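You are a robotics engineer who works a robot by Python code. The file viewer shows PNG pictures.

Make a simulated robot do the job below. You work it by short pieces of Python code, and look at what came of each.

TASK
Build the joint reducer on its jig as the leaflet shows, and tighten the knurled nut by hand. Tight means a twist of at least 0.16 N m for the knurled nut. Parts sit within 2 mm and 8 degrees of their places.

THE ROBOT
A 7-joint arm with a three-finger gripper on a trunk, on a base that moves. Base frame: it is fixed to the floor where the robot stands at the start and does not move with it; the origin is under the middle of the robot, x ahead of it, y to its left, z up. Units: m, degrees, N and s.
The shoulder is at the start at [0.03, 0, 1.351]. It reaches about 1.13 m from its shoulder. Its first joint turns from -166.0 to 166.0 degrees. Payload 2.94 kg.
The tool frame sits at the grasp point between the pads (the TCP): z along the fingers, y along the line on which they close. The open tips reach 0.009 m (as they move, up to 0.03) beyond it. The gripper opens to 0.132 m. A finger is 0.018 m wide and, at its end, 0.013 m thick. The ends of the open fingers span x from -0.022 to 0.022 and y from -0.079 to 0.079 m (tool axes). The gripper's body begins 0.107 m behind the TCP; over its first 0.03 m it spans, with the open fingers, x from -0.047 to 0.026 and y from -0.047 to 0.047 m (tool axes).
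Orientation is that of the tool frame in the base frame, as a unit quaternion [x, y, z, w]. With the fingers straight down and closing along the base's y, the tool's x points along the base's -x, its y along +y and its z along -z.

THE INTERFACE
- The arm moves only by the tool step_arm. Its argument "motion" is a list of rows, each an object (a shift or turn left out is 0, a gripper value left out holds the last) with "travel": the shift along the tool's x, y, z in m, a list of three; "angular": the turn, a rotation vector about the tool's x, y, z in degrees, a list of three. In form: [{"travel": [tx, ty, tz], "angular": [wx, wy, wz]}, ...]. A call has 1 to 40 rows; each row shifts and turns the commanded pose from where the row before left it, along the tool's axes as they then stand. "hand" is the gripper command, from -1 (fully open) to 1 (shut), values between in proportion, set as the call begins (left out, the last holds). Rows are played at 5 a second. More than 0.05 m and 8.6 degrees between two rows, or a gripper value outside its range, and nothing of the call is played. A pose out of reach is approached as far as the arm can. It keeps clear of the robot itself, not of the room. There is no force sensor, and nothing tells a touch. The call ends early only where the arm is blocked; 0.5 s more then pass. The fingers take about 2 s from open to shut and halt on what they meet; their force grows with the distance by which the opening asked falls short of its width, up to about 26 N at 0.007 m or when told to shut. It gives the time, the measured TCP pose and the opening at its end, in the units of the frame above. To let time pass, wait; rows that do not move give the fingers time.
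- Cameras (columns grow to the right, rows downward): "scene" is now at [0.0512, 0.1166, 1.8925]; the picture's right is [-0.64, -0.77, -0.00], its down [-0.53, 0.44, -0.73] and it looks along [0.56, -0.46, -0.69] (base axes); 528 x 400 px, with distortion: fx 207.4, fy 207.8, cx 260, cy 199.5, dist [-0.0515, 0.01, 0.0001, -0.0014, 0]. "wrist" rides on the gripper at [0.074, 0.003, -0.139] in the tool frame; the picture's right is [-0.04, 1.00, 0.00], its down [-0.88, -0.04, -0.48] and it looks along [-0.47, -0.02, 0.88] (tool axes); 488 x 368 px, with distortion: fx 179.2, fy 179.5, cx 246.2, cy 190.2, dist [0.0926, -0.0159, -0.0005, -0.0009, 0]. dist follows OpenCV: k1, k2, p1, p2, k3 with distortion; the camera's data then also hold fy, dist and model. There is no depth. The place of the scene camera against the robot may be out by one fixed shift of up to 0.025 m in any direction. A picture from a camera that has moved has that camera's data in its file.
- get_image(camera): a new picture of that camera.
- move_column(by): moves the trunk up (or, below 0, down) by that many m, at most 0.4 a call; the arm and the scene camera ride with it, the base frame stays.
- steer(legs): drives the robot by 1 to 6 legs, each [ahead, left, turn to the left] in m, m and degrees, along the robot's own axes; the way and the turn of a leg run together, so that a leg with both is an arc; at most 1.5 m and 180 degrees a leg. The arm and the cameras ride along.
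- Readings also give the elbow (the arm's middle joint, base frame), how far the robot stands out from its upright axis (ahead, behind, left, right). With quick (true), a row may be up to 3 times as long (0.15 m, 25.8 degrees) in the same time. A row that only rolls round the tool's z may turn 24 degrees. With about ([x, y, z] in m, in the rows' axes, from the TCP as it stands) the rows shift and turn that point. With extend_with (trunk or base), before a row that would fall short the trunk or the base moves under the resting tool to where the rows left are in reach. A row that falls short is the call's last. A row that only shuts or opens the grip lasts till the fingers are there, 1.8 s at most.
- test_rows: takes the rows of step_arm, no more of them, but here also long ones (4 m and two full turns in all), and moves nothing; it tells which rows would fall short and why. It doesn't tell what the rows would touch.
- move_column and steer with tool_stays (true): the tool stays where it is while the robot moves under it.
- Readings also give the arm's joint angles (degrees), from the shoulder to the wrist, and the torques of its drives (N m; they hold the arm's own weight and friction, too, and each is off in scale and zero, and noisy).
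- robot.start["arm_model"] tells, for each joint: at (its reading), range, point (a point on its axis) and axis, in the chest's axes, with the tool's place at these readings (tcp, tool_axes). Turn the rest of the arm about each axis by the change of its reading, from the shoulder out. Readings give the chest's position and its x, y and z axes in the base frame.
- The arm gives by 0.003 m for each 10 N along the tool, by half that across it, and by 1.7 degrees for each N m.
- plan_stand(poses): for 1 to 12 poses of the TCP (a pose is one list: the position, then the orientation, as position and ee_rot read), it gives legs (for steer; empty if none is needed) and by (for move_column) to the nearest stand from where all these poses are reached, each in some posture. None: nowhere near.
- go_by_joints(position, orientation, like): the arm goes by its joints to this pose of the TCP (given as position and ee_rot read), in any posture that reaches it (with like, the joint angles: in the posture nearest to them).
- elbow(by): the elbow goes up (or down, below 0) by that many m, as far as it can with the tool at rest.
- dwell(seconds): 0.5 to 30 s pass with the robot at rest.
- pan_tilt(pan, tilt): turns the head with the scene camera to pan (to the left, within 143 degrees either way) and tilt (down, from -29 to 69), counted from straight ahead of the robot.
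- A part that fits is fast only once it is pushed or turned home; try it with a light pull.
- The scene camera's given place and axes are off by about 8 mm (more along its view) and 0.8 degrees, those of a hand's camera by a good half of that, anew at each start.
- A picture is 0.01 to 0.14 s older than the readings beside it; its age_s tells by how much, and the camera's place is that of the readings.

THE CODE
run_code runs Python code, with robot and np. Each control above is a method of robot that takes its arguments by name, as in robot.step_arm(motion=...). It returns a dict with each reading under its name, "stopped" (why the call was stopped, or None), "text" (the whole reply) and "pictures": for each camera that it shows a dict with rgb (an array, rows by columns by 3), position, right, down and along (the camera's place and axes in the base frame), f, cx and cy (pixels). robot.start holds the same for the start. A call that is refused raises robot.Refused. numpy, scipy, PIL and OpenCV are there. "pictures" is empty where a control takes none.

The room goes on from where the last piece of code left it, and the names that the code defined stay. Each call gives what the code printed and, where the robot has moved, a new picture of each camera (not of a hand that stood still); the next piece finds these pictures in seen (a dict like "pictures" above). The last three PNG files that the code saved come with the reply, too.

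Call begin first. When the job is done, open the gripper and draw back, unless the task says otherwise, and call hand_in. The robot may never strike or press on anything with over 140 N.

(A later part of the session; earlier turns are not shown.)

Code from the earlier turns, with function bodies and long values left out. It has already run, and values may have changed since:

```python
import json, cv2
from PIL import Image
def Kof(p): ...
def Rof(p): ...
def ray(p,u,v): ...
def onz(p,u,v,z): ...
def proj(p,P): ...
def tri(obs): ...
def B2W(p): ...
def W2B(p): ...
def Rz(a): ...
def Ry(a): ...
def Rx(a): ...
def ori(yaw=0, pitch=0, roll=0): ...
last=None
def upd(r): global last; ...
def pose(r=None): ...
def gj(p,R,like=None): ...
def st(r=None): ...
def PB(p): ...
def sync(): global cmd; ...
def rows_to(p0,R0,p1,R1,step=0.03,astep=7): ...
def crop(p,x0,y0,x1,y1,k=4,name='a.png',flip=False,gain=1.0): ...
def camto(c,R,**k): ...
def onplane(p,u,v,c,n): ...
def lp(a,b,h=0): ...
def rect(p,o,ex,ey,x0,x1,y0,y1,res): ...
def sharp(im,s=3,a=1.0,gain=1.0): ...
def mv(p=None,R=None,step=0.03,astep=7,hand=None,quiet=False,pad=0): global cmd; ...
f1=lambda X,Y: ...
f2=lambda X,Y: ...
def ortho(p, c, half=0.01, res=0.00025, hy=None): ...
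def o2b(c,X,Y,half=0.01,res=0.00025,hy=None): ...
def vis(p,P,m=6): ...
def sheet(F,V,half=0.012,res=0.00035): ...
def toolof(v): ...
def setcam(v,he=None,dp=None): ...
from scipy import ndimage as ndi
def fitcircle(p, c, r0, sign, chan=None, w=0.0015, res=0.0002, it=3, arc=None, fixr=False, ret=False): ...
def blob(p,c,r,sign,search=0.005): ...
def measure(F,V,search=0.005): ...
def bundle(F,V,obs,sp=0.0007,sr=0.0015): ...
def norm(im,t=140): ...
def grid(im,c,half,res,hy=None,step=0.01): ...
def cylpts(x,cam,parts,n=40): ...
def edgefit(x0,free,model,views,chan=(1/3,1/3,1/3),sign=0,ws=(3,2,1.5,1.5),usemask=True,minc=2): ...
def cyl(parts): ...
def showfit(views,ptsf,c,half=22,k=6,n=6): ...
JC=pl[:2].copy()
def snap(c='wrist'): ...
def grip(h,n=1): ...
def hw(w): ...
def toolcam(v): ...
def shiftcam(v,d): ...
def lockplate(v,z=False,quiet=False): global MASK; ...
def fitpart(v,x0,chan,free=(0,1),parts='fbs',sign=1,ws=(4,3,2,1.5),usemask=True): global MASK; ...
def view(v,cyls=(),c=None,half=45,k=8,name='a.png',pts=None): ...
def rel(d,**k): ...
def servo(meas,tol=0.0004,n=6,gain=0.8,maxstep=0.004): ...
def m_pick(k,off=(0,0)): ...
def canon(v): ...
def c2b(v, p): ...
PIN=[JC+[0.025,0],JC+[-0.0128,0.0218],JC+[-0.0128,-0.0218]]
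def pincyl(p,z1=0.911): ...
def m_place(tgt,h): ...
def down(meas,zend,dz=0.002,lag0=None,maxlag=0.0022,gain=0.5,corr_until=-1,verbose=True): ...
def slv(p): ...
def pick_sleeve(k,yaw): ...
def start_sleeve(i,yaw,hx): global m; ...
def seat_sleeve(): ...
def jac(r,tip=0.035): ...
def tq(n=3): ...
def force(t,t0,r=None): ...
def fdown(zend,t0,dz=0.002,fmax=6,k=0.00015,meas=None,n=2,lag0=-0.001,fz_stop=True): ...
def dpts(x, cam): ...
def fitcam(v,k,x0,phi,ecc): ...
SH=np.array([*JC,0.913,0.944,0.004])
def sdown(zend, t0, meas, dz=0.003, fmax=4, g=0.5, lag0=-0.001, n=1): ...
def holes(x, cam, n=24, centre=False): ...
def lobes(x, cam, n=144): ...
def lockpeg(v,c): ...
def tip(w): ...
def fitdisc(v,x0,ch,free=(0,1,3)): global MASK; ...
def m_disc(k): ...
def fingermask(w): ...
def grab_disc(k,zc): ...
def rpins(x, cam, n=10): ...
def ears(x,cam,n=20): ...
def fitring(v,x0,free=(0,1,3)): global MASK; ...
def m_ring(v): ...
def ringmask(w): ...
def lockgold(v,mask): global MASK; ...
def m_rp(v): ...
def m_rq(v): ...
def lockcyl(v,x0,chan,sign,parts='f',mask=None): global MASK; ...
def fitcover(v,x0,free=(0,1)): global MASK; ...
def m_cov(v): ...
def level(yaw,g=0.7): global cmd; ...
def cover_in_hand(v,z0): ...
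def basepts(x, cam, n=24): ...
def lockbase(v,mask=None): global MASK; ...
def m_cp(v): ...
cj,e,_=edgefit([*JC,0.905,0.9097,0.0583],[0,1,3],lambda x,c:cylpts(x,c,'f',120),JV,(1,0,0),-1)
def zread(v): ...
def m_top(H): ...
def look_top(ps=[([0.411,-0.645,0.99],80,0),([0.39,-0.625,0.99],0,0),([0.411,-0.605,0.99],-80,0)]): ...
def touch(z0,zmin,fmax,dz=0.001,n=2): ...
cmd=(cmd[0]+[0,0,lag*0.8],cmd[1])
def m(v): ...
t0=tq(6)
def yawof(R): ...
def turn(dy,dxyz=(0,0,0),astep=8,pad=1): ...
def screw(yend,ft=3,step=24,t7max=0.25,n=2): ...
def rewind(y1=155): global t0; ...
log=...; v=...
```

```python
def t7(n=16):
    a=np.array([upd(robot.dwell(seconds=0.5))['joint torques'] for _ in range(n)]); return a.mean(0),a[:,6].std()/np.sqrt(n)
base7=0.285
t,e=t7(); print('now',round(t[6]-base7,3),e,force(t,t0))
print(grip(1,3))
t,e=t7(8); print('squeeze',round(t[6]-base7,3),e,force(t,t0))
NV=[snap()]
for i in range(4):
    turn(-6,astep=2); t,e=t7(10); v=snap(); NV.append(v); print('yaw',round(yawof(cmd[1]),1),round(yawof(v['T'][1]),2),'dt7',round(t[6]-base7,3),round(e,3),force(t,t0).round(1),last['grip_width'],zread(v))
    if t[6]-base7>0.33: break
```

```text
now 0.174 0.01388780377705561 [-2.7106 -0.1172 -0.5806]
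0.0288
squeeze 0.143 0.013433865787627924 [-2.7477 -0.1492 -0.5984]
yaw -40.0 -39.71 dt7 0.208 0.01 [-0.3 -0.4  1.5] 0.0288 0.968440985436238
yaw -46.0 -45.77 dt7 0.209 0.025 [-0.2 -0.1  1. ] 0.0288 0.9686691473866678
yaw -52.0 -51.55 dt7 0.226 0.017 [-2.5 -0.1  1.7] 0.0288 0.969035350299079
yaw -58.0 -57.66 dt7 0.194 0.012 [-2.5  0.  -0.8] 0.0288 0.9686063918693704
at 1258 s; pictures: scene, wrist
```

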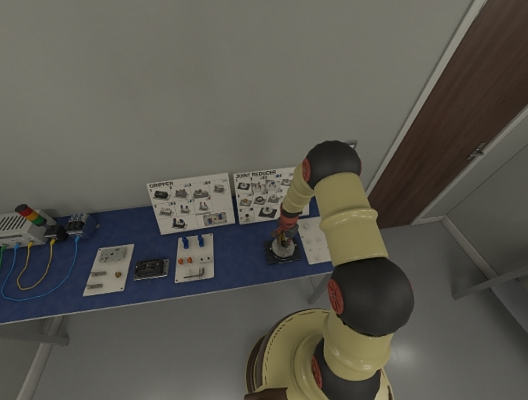

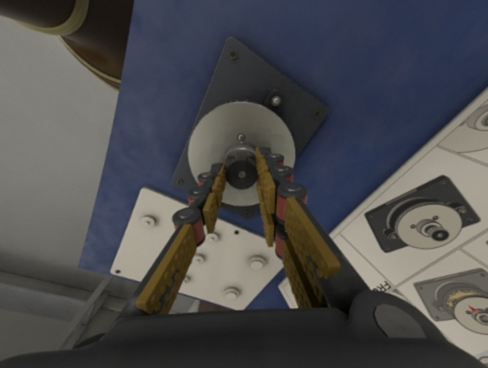

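```python
ims=[]
for v in NV:
    im=v['rgb'][148:196,218:266].astype(np.float32).mean(2)
    im=cv2.resize(im,None,fx=6,fy=6,interpolation=cv2.INTER_CUBIC); ims.append(np.clip((im-15)*4,0,255).astype(np.uint8))
top=np.hstack(ims)
ims=[]
for v in NV:
    lockbase(v); im=np.ascontiguousarray(norm(ortho(v,[*JC,0.911],0.036,0.00025),140))
    for p in PIN: cv2.circle(im,(int(144-(p[1]-JC[1])/0.00025),int(144-(p[0]-JC[0])/0.00025)),16,(0,255,0),1)
    ims.append(im)
Image.fromarray(np.vstack([np.dstack([top]*3),np.hstack(ims)])).save('a.png')
# knurl phase in the hand frame
for v in NV:
    vc=canon(v); a=np.radians(np.arange(130,230,0.5)); prof=0
    for z in (-0.029,-0.027,-0.025):
        uv=proj(vc,np.stack([0.0147*np.cos(a)+0.0001,0.0147*np.sin(a)+0.0003,0*a+z],1)); prof=prof+ndi.map_coordinates(v['rgb'].astype(float).mean(2),[uv[:,1],uv[:,0]],order=3)
    prof=(prof-ndi.gaussian_filter1d(prof,14))*np.hanning(len(a))
    print([(n,round(abs((prof*np.exp(-1j*n*a)).sum())),round(np.degrees(np.angle((prof*np.exp(-1j*n*a)).sum())))) for n in (24,28,30,32,36,40,44,48)])
```

```text
[(24, 197, 122), (28, 57, 103), (30, 29, -30), (32, 68, -41), (36, 53, -69), (40, 103, -114), (44, 74, -112), (48, 20, -161)]
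[(24, 312, -151), (28, 323, -129), (30, 312, -109), (32, 310, -88), (36, 256, -46), (40, 170, 11), (44, 112, 55), (48, 45, 89)]
[(24, 176, 66), (28, 206, 10), (30, 236, -6), (32, 241, -13), (36, 144, -37), (40, 121, -91), (44, 75, -92), (48, 15, -138)]
[(24, 115, 117), (28, 138, 87), (30, 102, 88), (32, 63, 102), (36, 37, 59), (40, 102, 33), (44, 63, 52), (48, 22, 56)]
[(24, 208, -30), (28, 127, -107), (30, 160, -133), (32, 138, -142), (36, 68, 135), (40, 165, 113), (44, 64, 118), (48, 58, -52)]
at 1258 s; pictures: a.png
```

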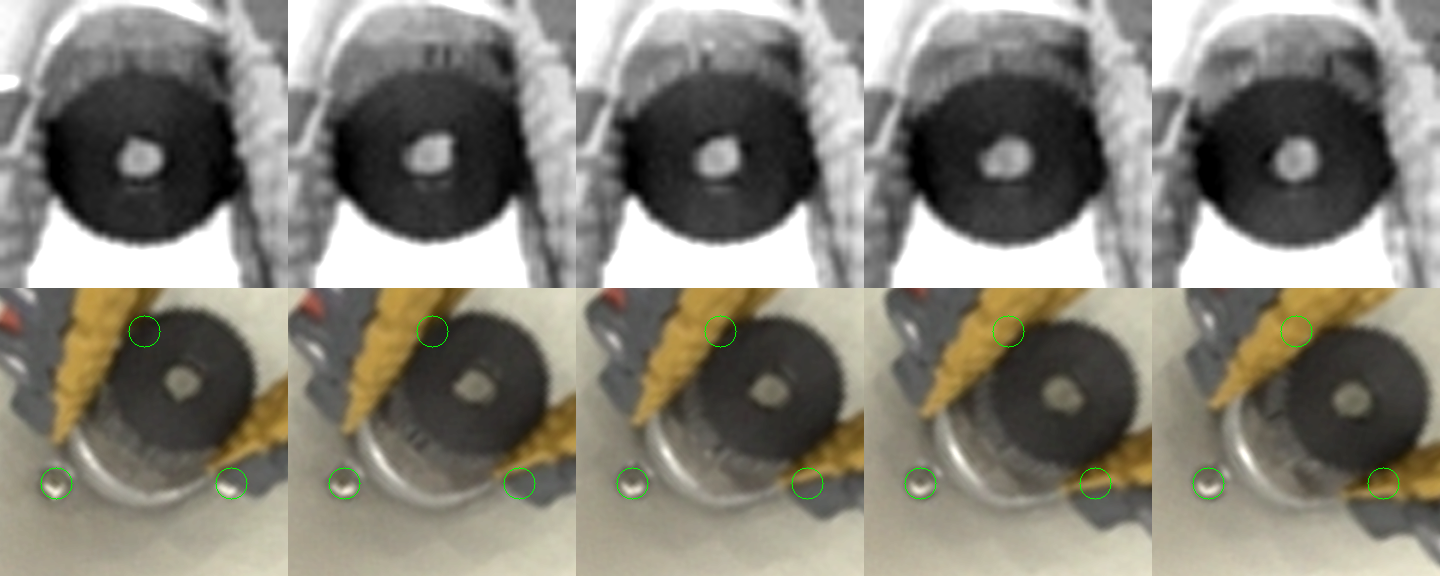

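```python
def knurl(v,zt=-0.0205):
    vc=canon(v); x,e,n=fitpart(vc,[0.0001,0.0003,zt-0.0097,zt,0.0147],(0,1,0),parts='f',ws=(2,1.5,1.5),usemask=True)
    a=np.radians(np.arange(-60,60,0.5))
    uv=proj(vc,np.stack([0.0147*np.cos(a)+x[0],0.0147*np.sin(a)+x[1],0*a+zt],1)); prof=ndi.map_coordinates(v['rgb'].astype(float).mean(2),[uv[:,1],uv[:,0]],order=3)
    prof=(prof-ndi.gaussian_filter1d(prof,12))*np.hanning(len(a))
    return {n:(prof*np.exp(-1j*n*a)).sum() for n in range(20,64,2)}
K=[knurl(v) for v in NV]
amp={n:round(np.mean([abs(k[n]) for k in K])) for n in K[0]};print(amp)
nb=max(amp,key=amp.get)
for v,k in zip(NV,K): print(round(yawof(v['T'][1]),1),nb,round(abs(k[nb])),round(np.degrees(np.angle(k[nb]))))
```

```text
{20: 59, 22: 48, 24: 31, 26: 32, 28: 39, 30: 35, 32: 40, 34: 111, 36: 143, 38: 102, 40: 37, 42: 17, 44: 17, 46: 13, 48: 15, 50: 14, 52: 8, 54: 11, 56: 17, 58: 16, 60: 11, 62: 6}
-33.8 36 163 -107
-39.7 36 139 34
-45.8 36 152 178
-51.6 36 142 -25
-57.7 36 117 116
at 1258 s; pictures: none, as the robot has not moved
```

```python
for i in range(2):
    r=turn(-24,[-0.0002,0,0],astep=8,pad=0); a=r['joint torques'][6]-base7; t,e=t7(8); v=snap(); k=knurl(v)
    print('yaw',round(yawof(cmd[1]),1),round(yawof(v['T'][1]),2),'dt7',round(a,2),round(t[6]-base7,3),force(t,t0).round(1),'phase',round(np.degrees(np.angle(k[36]))),round((np.degrees(np.angle(k[36]))-36*yawof(v['T'][1]))%360))
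print([round((np.degrees(np.angle(k[36]))-36*yawof(v['T'][1]))%360) for v,k in zip(NV,K)])
grip(hw(0.06),2); t,e=t7(12); print('free',t[6])
mv([*cmd[0][:2],1.01],step=0.01); grip(-1)
FV=[]
for p,yaw,pit in [([0.411,-0.60,1.0],-80,0),([0.44,-0.625,1.0],0,0),([0.411,-0.65,1.0],80,0),([0.32,-0.625,1.0],0,0)]:
    mv(p,ori(yaw,pit),astep=8,pad=1); v=snap(); lockbase(v); FV.append(v)
xn,e,_=edgefit([*JC,0.9385,0.948,0.0147],[0,1,3],cyl('f'),FV,(0,1,0),1,usemask=False);print('nut',xn,xn[:2]-JC,e)
xc,e,_=edgefit(cj,[0,1,3],lambda x,c:cylpts(x,c,'f',120),FV,(1,0,0),-1);print('cover',xc,xc[:2]-JC,e)
ims=[view(v,[],c=[*JC,0.91],half=65,k=4,name=None)[::-1,::-1] for v in FV]
Image.fromarray(np.vstack([np.hstack(ims[:2]),np.hstack(ims[2:])])).save('a.png')
```

```text
yaw -82.0 -81.67 dt7 0.47 0.114 [ 0.3  1.2 -1. ] phase -36 24
yaw -106.0 -105.67 dt7 0.22 0.14 [-0.   0.4  1.4] phase 177 21
[30, 24, 25, 31, 32]
free 0.2816666666666667
t 1276.6 p [ 0.4108 -0.6229  1.0096] rv [-106.27   -0.04   -0.16] w 0.0602 q [3.5, 19.5, 41.8, 94.2, 0.1, 24.4, 102.9] stop None
t 1279.6 p [ 0.4123 -0.5984  1.0003] rv [-79.79   0.     0.16] w 0.1313 q [0.7, 20.4, 42.2, 93.6, 0.4, 23.3, 79.1] stop None
t 1282.0 p [ 0.4424 -0.6241  1.0002] rv [ 0.4   0.11 -0.01] w 0.1313 q [3.3, 23.6, 40.5, 89.4, 0.1, 26.2, -3.5] stop None
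t 1284.5 p [ 0.4128 -0.6507  0.9991] rv [79.96 -0.1  -0.06] w 0.1313 q [6.5, 20.7, 42.2, 93.2, 0.4, 23.6, -86.7] stop None
t 1287.2 p [ 0.3221 -0.6247  0.9984] rv [-0.28 -0.24 -0.09] w 0.1313 q [4.2, 11.0, 47.0, 105.6, -0.2, 15.9, -3.6] stop None
nut [ 0.411  -0.6251  0.9385  0.9499  0.0147] [-0.0001  0.0003] 0.29672583867823643
cover [ 0.4114 -0.6254  0.905   0.9115  0.0583] [ 0.0003 -0.    ] 0.2990311620224992
at 1287 s; pictures: scene, wrist, a.png
```

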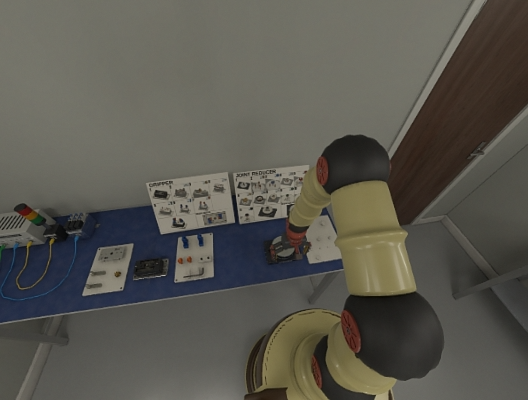

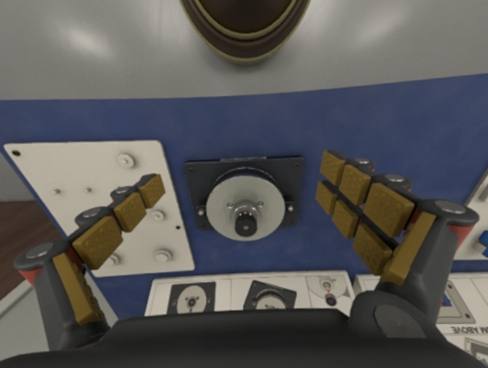

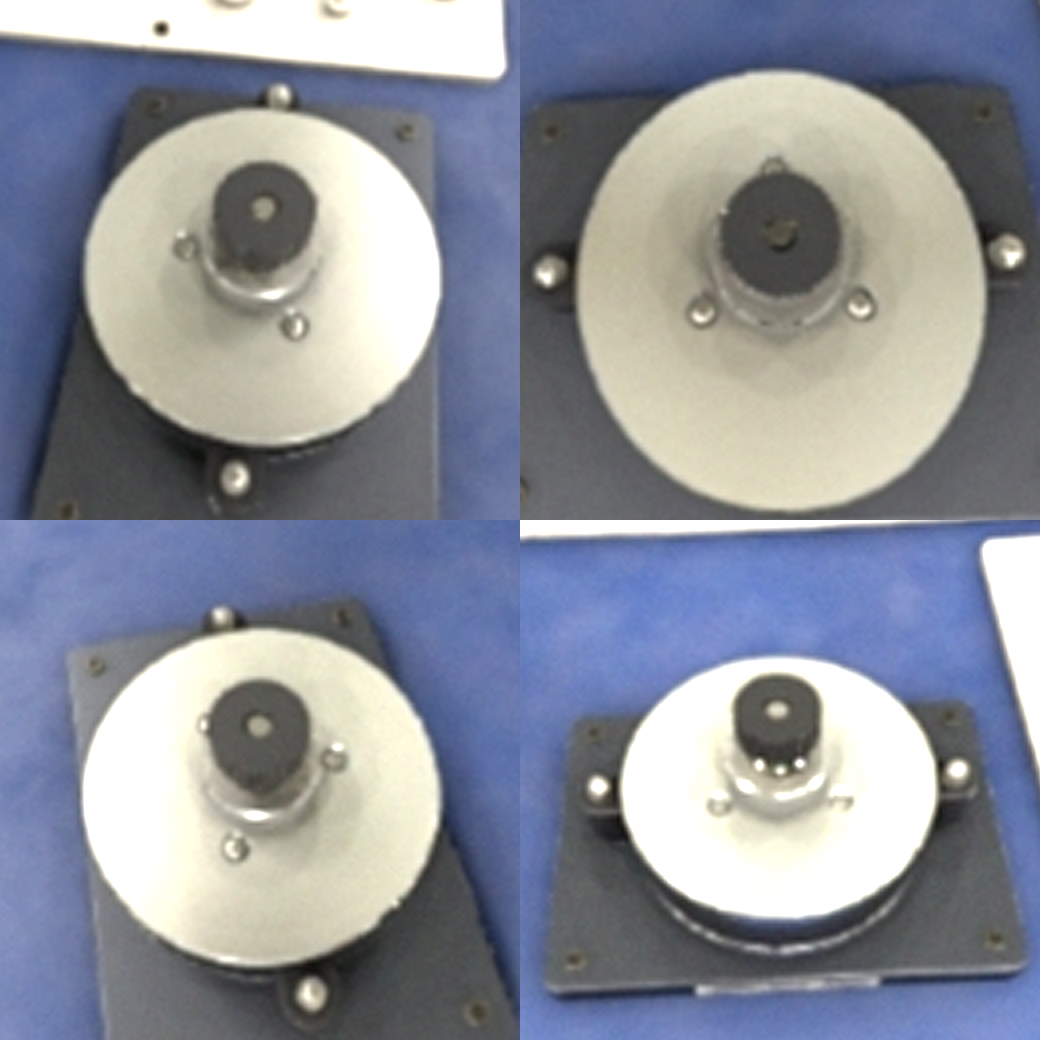

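```python
mv([0.38,-0.48,1.02],ori(-90,0),astep=8); mv([0.411,-0.48,0.95],ori(-90,30),astep=6,pad=1)
v=snap(); lockbase(v); print(v['position'])
stack=[np.array([*JC,0.875,0.883,0.058]),np.array([*JC,0.905,0.911,0.058]),np.array([*JC,0.911,0.925,0.019]),np.array([*JC,0.937,0.949,0.0147])]
a=view(v,[],c=[*JC,0.91],half=55,k=6,name=None)[::-1,::-1]; b=view(v,stack,c=[*JC,0.91],half=55,k=6,name=None)[::-1,::-1]
Image.fromarray(np.hstack([a,b])).save('a.png')
```

```text
t 1290.0 p [ 0.3815 -0.4781  1.0199] rv [-90.27   0.02   0.16] w 0.1313 q [-13.6, 16.1, 42.1, 97.2, 0.2, 24.2, 104.0] stop None
t 1291.7 p [ 0.4123 -0.4798  0.9511] rv [-90.47 -29.93   0.27] w 0.1313 q [-26.1, 33.5, 44.1, 77.9, -38.9, 45.6, 149.5] stop None
[ 0.4203 -0.3608  1.033 ]
at 1292 s; pictures: scene, wrist, a.png
```

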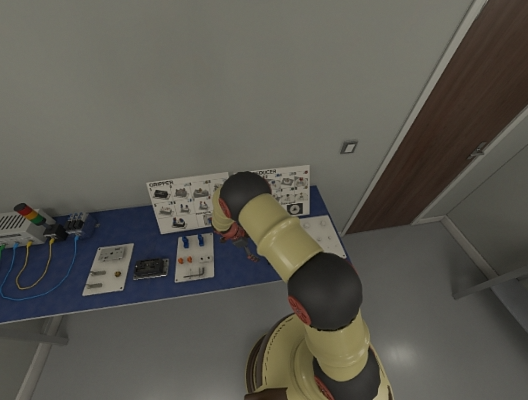

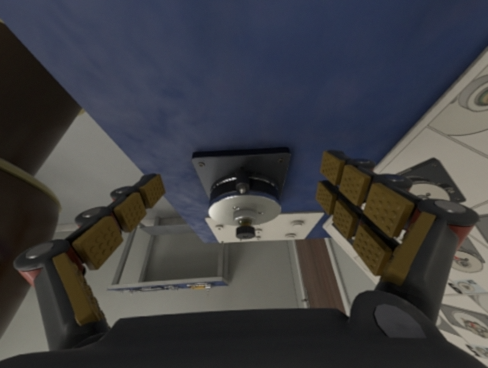

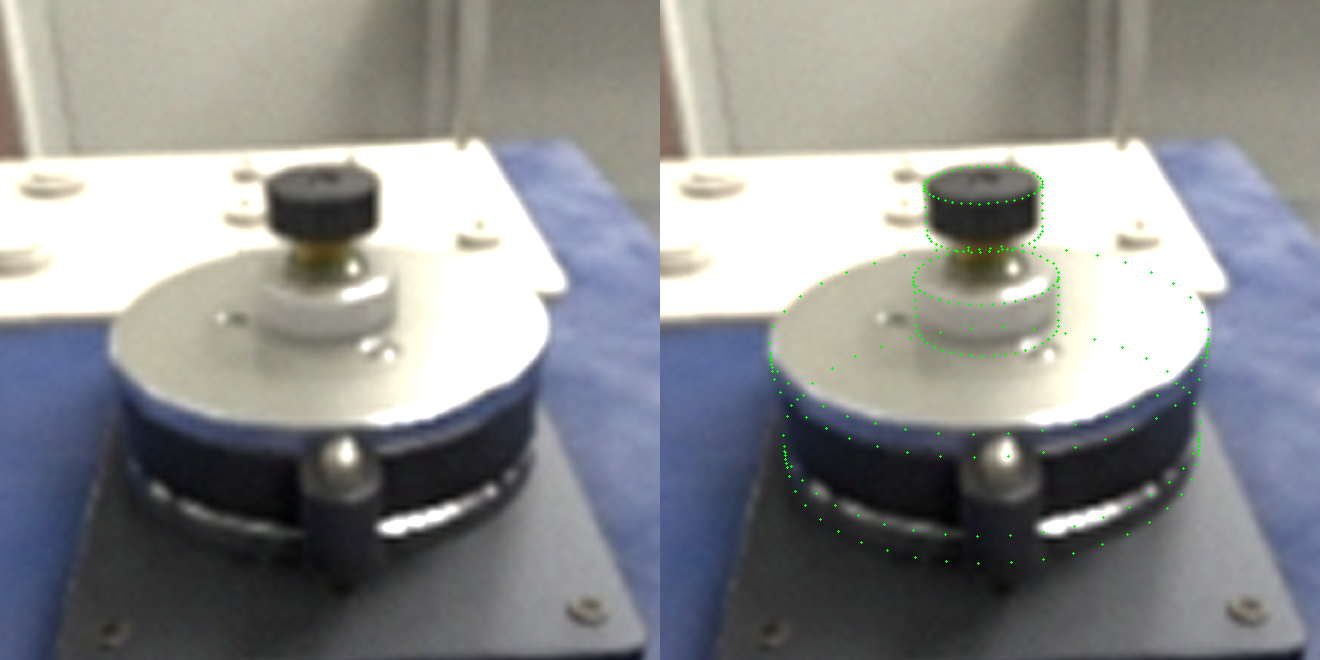

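```python
mv([0.38,-0.47,1.06],ori(-90,0),astep=6); mv([0.28,-0.50,1.18],ori(0),astep=8,pad=1)
S3=snap('scene'); crop(S3,70,150,370,310,4,gain=1.3)
print(last['grip_width'])
```

```text
t 1293.2 p [ 0.3792 -0.4673  1.0596] rv [-89.95  -0.21   0.27] w 0.1313 q [-15.2, 12.4, 40.3, 98.5, -0.7, 28.3, 105.9] stop None
t 1296.3 p [ 0.2823 -0.4993  1.1802] rv [-0.17 -0.21  0.14] w 0.1313 q [-14.0, -9.8, 36.1, 116.6, 0.1, 36.5, 14.3] stop None
0.1313
at 1296 s; pictures: scene, wrist, a.png
```

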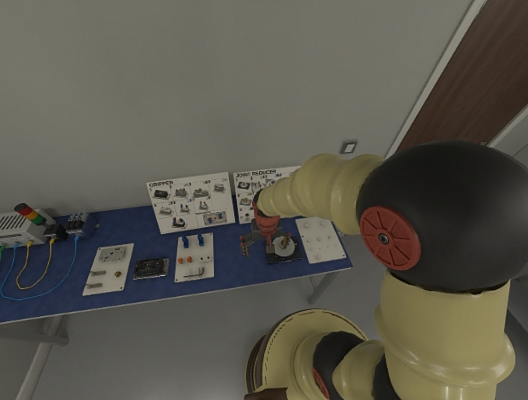

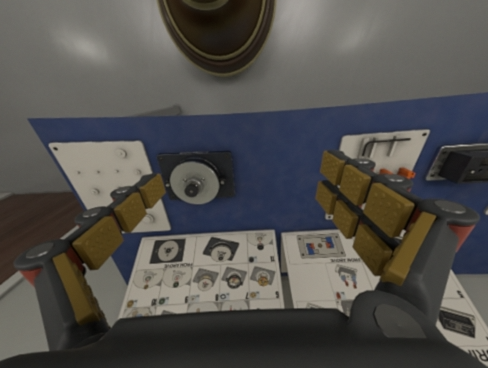

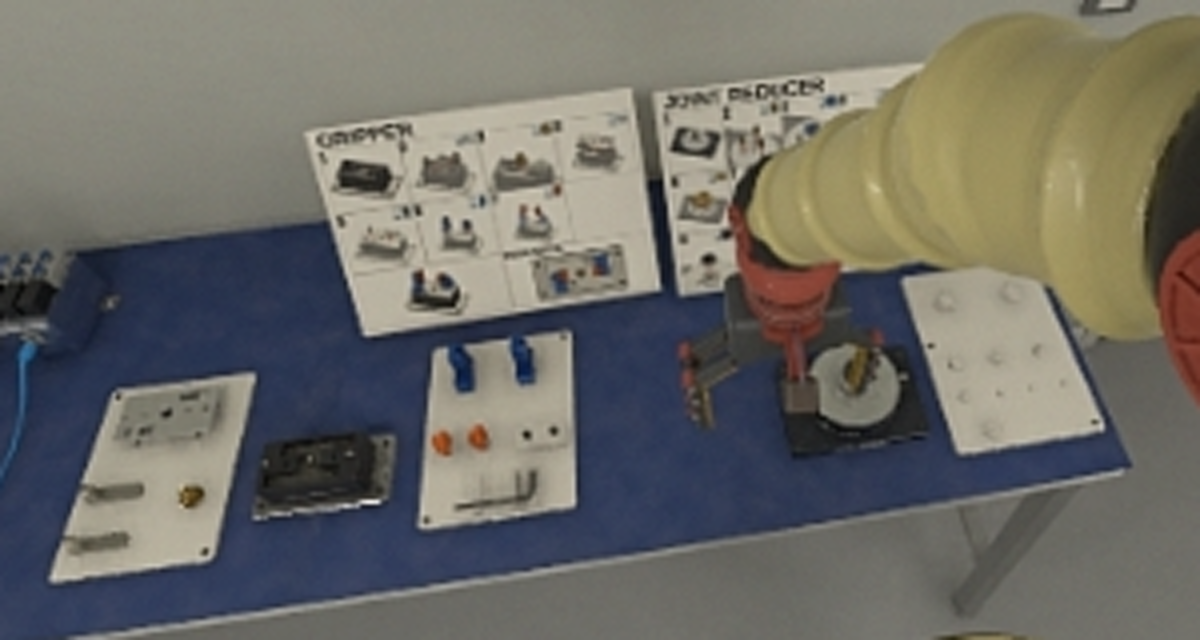

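Request:
hand_in()

```text
Handed in.
```

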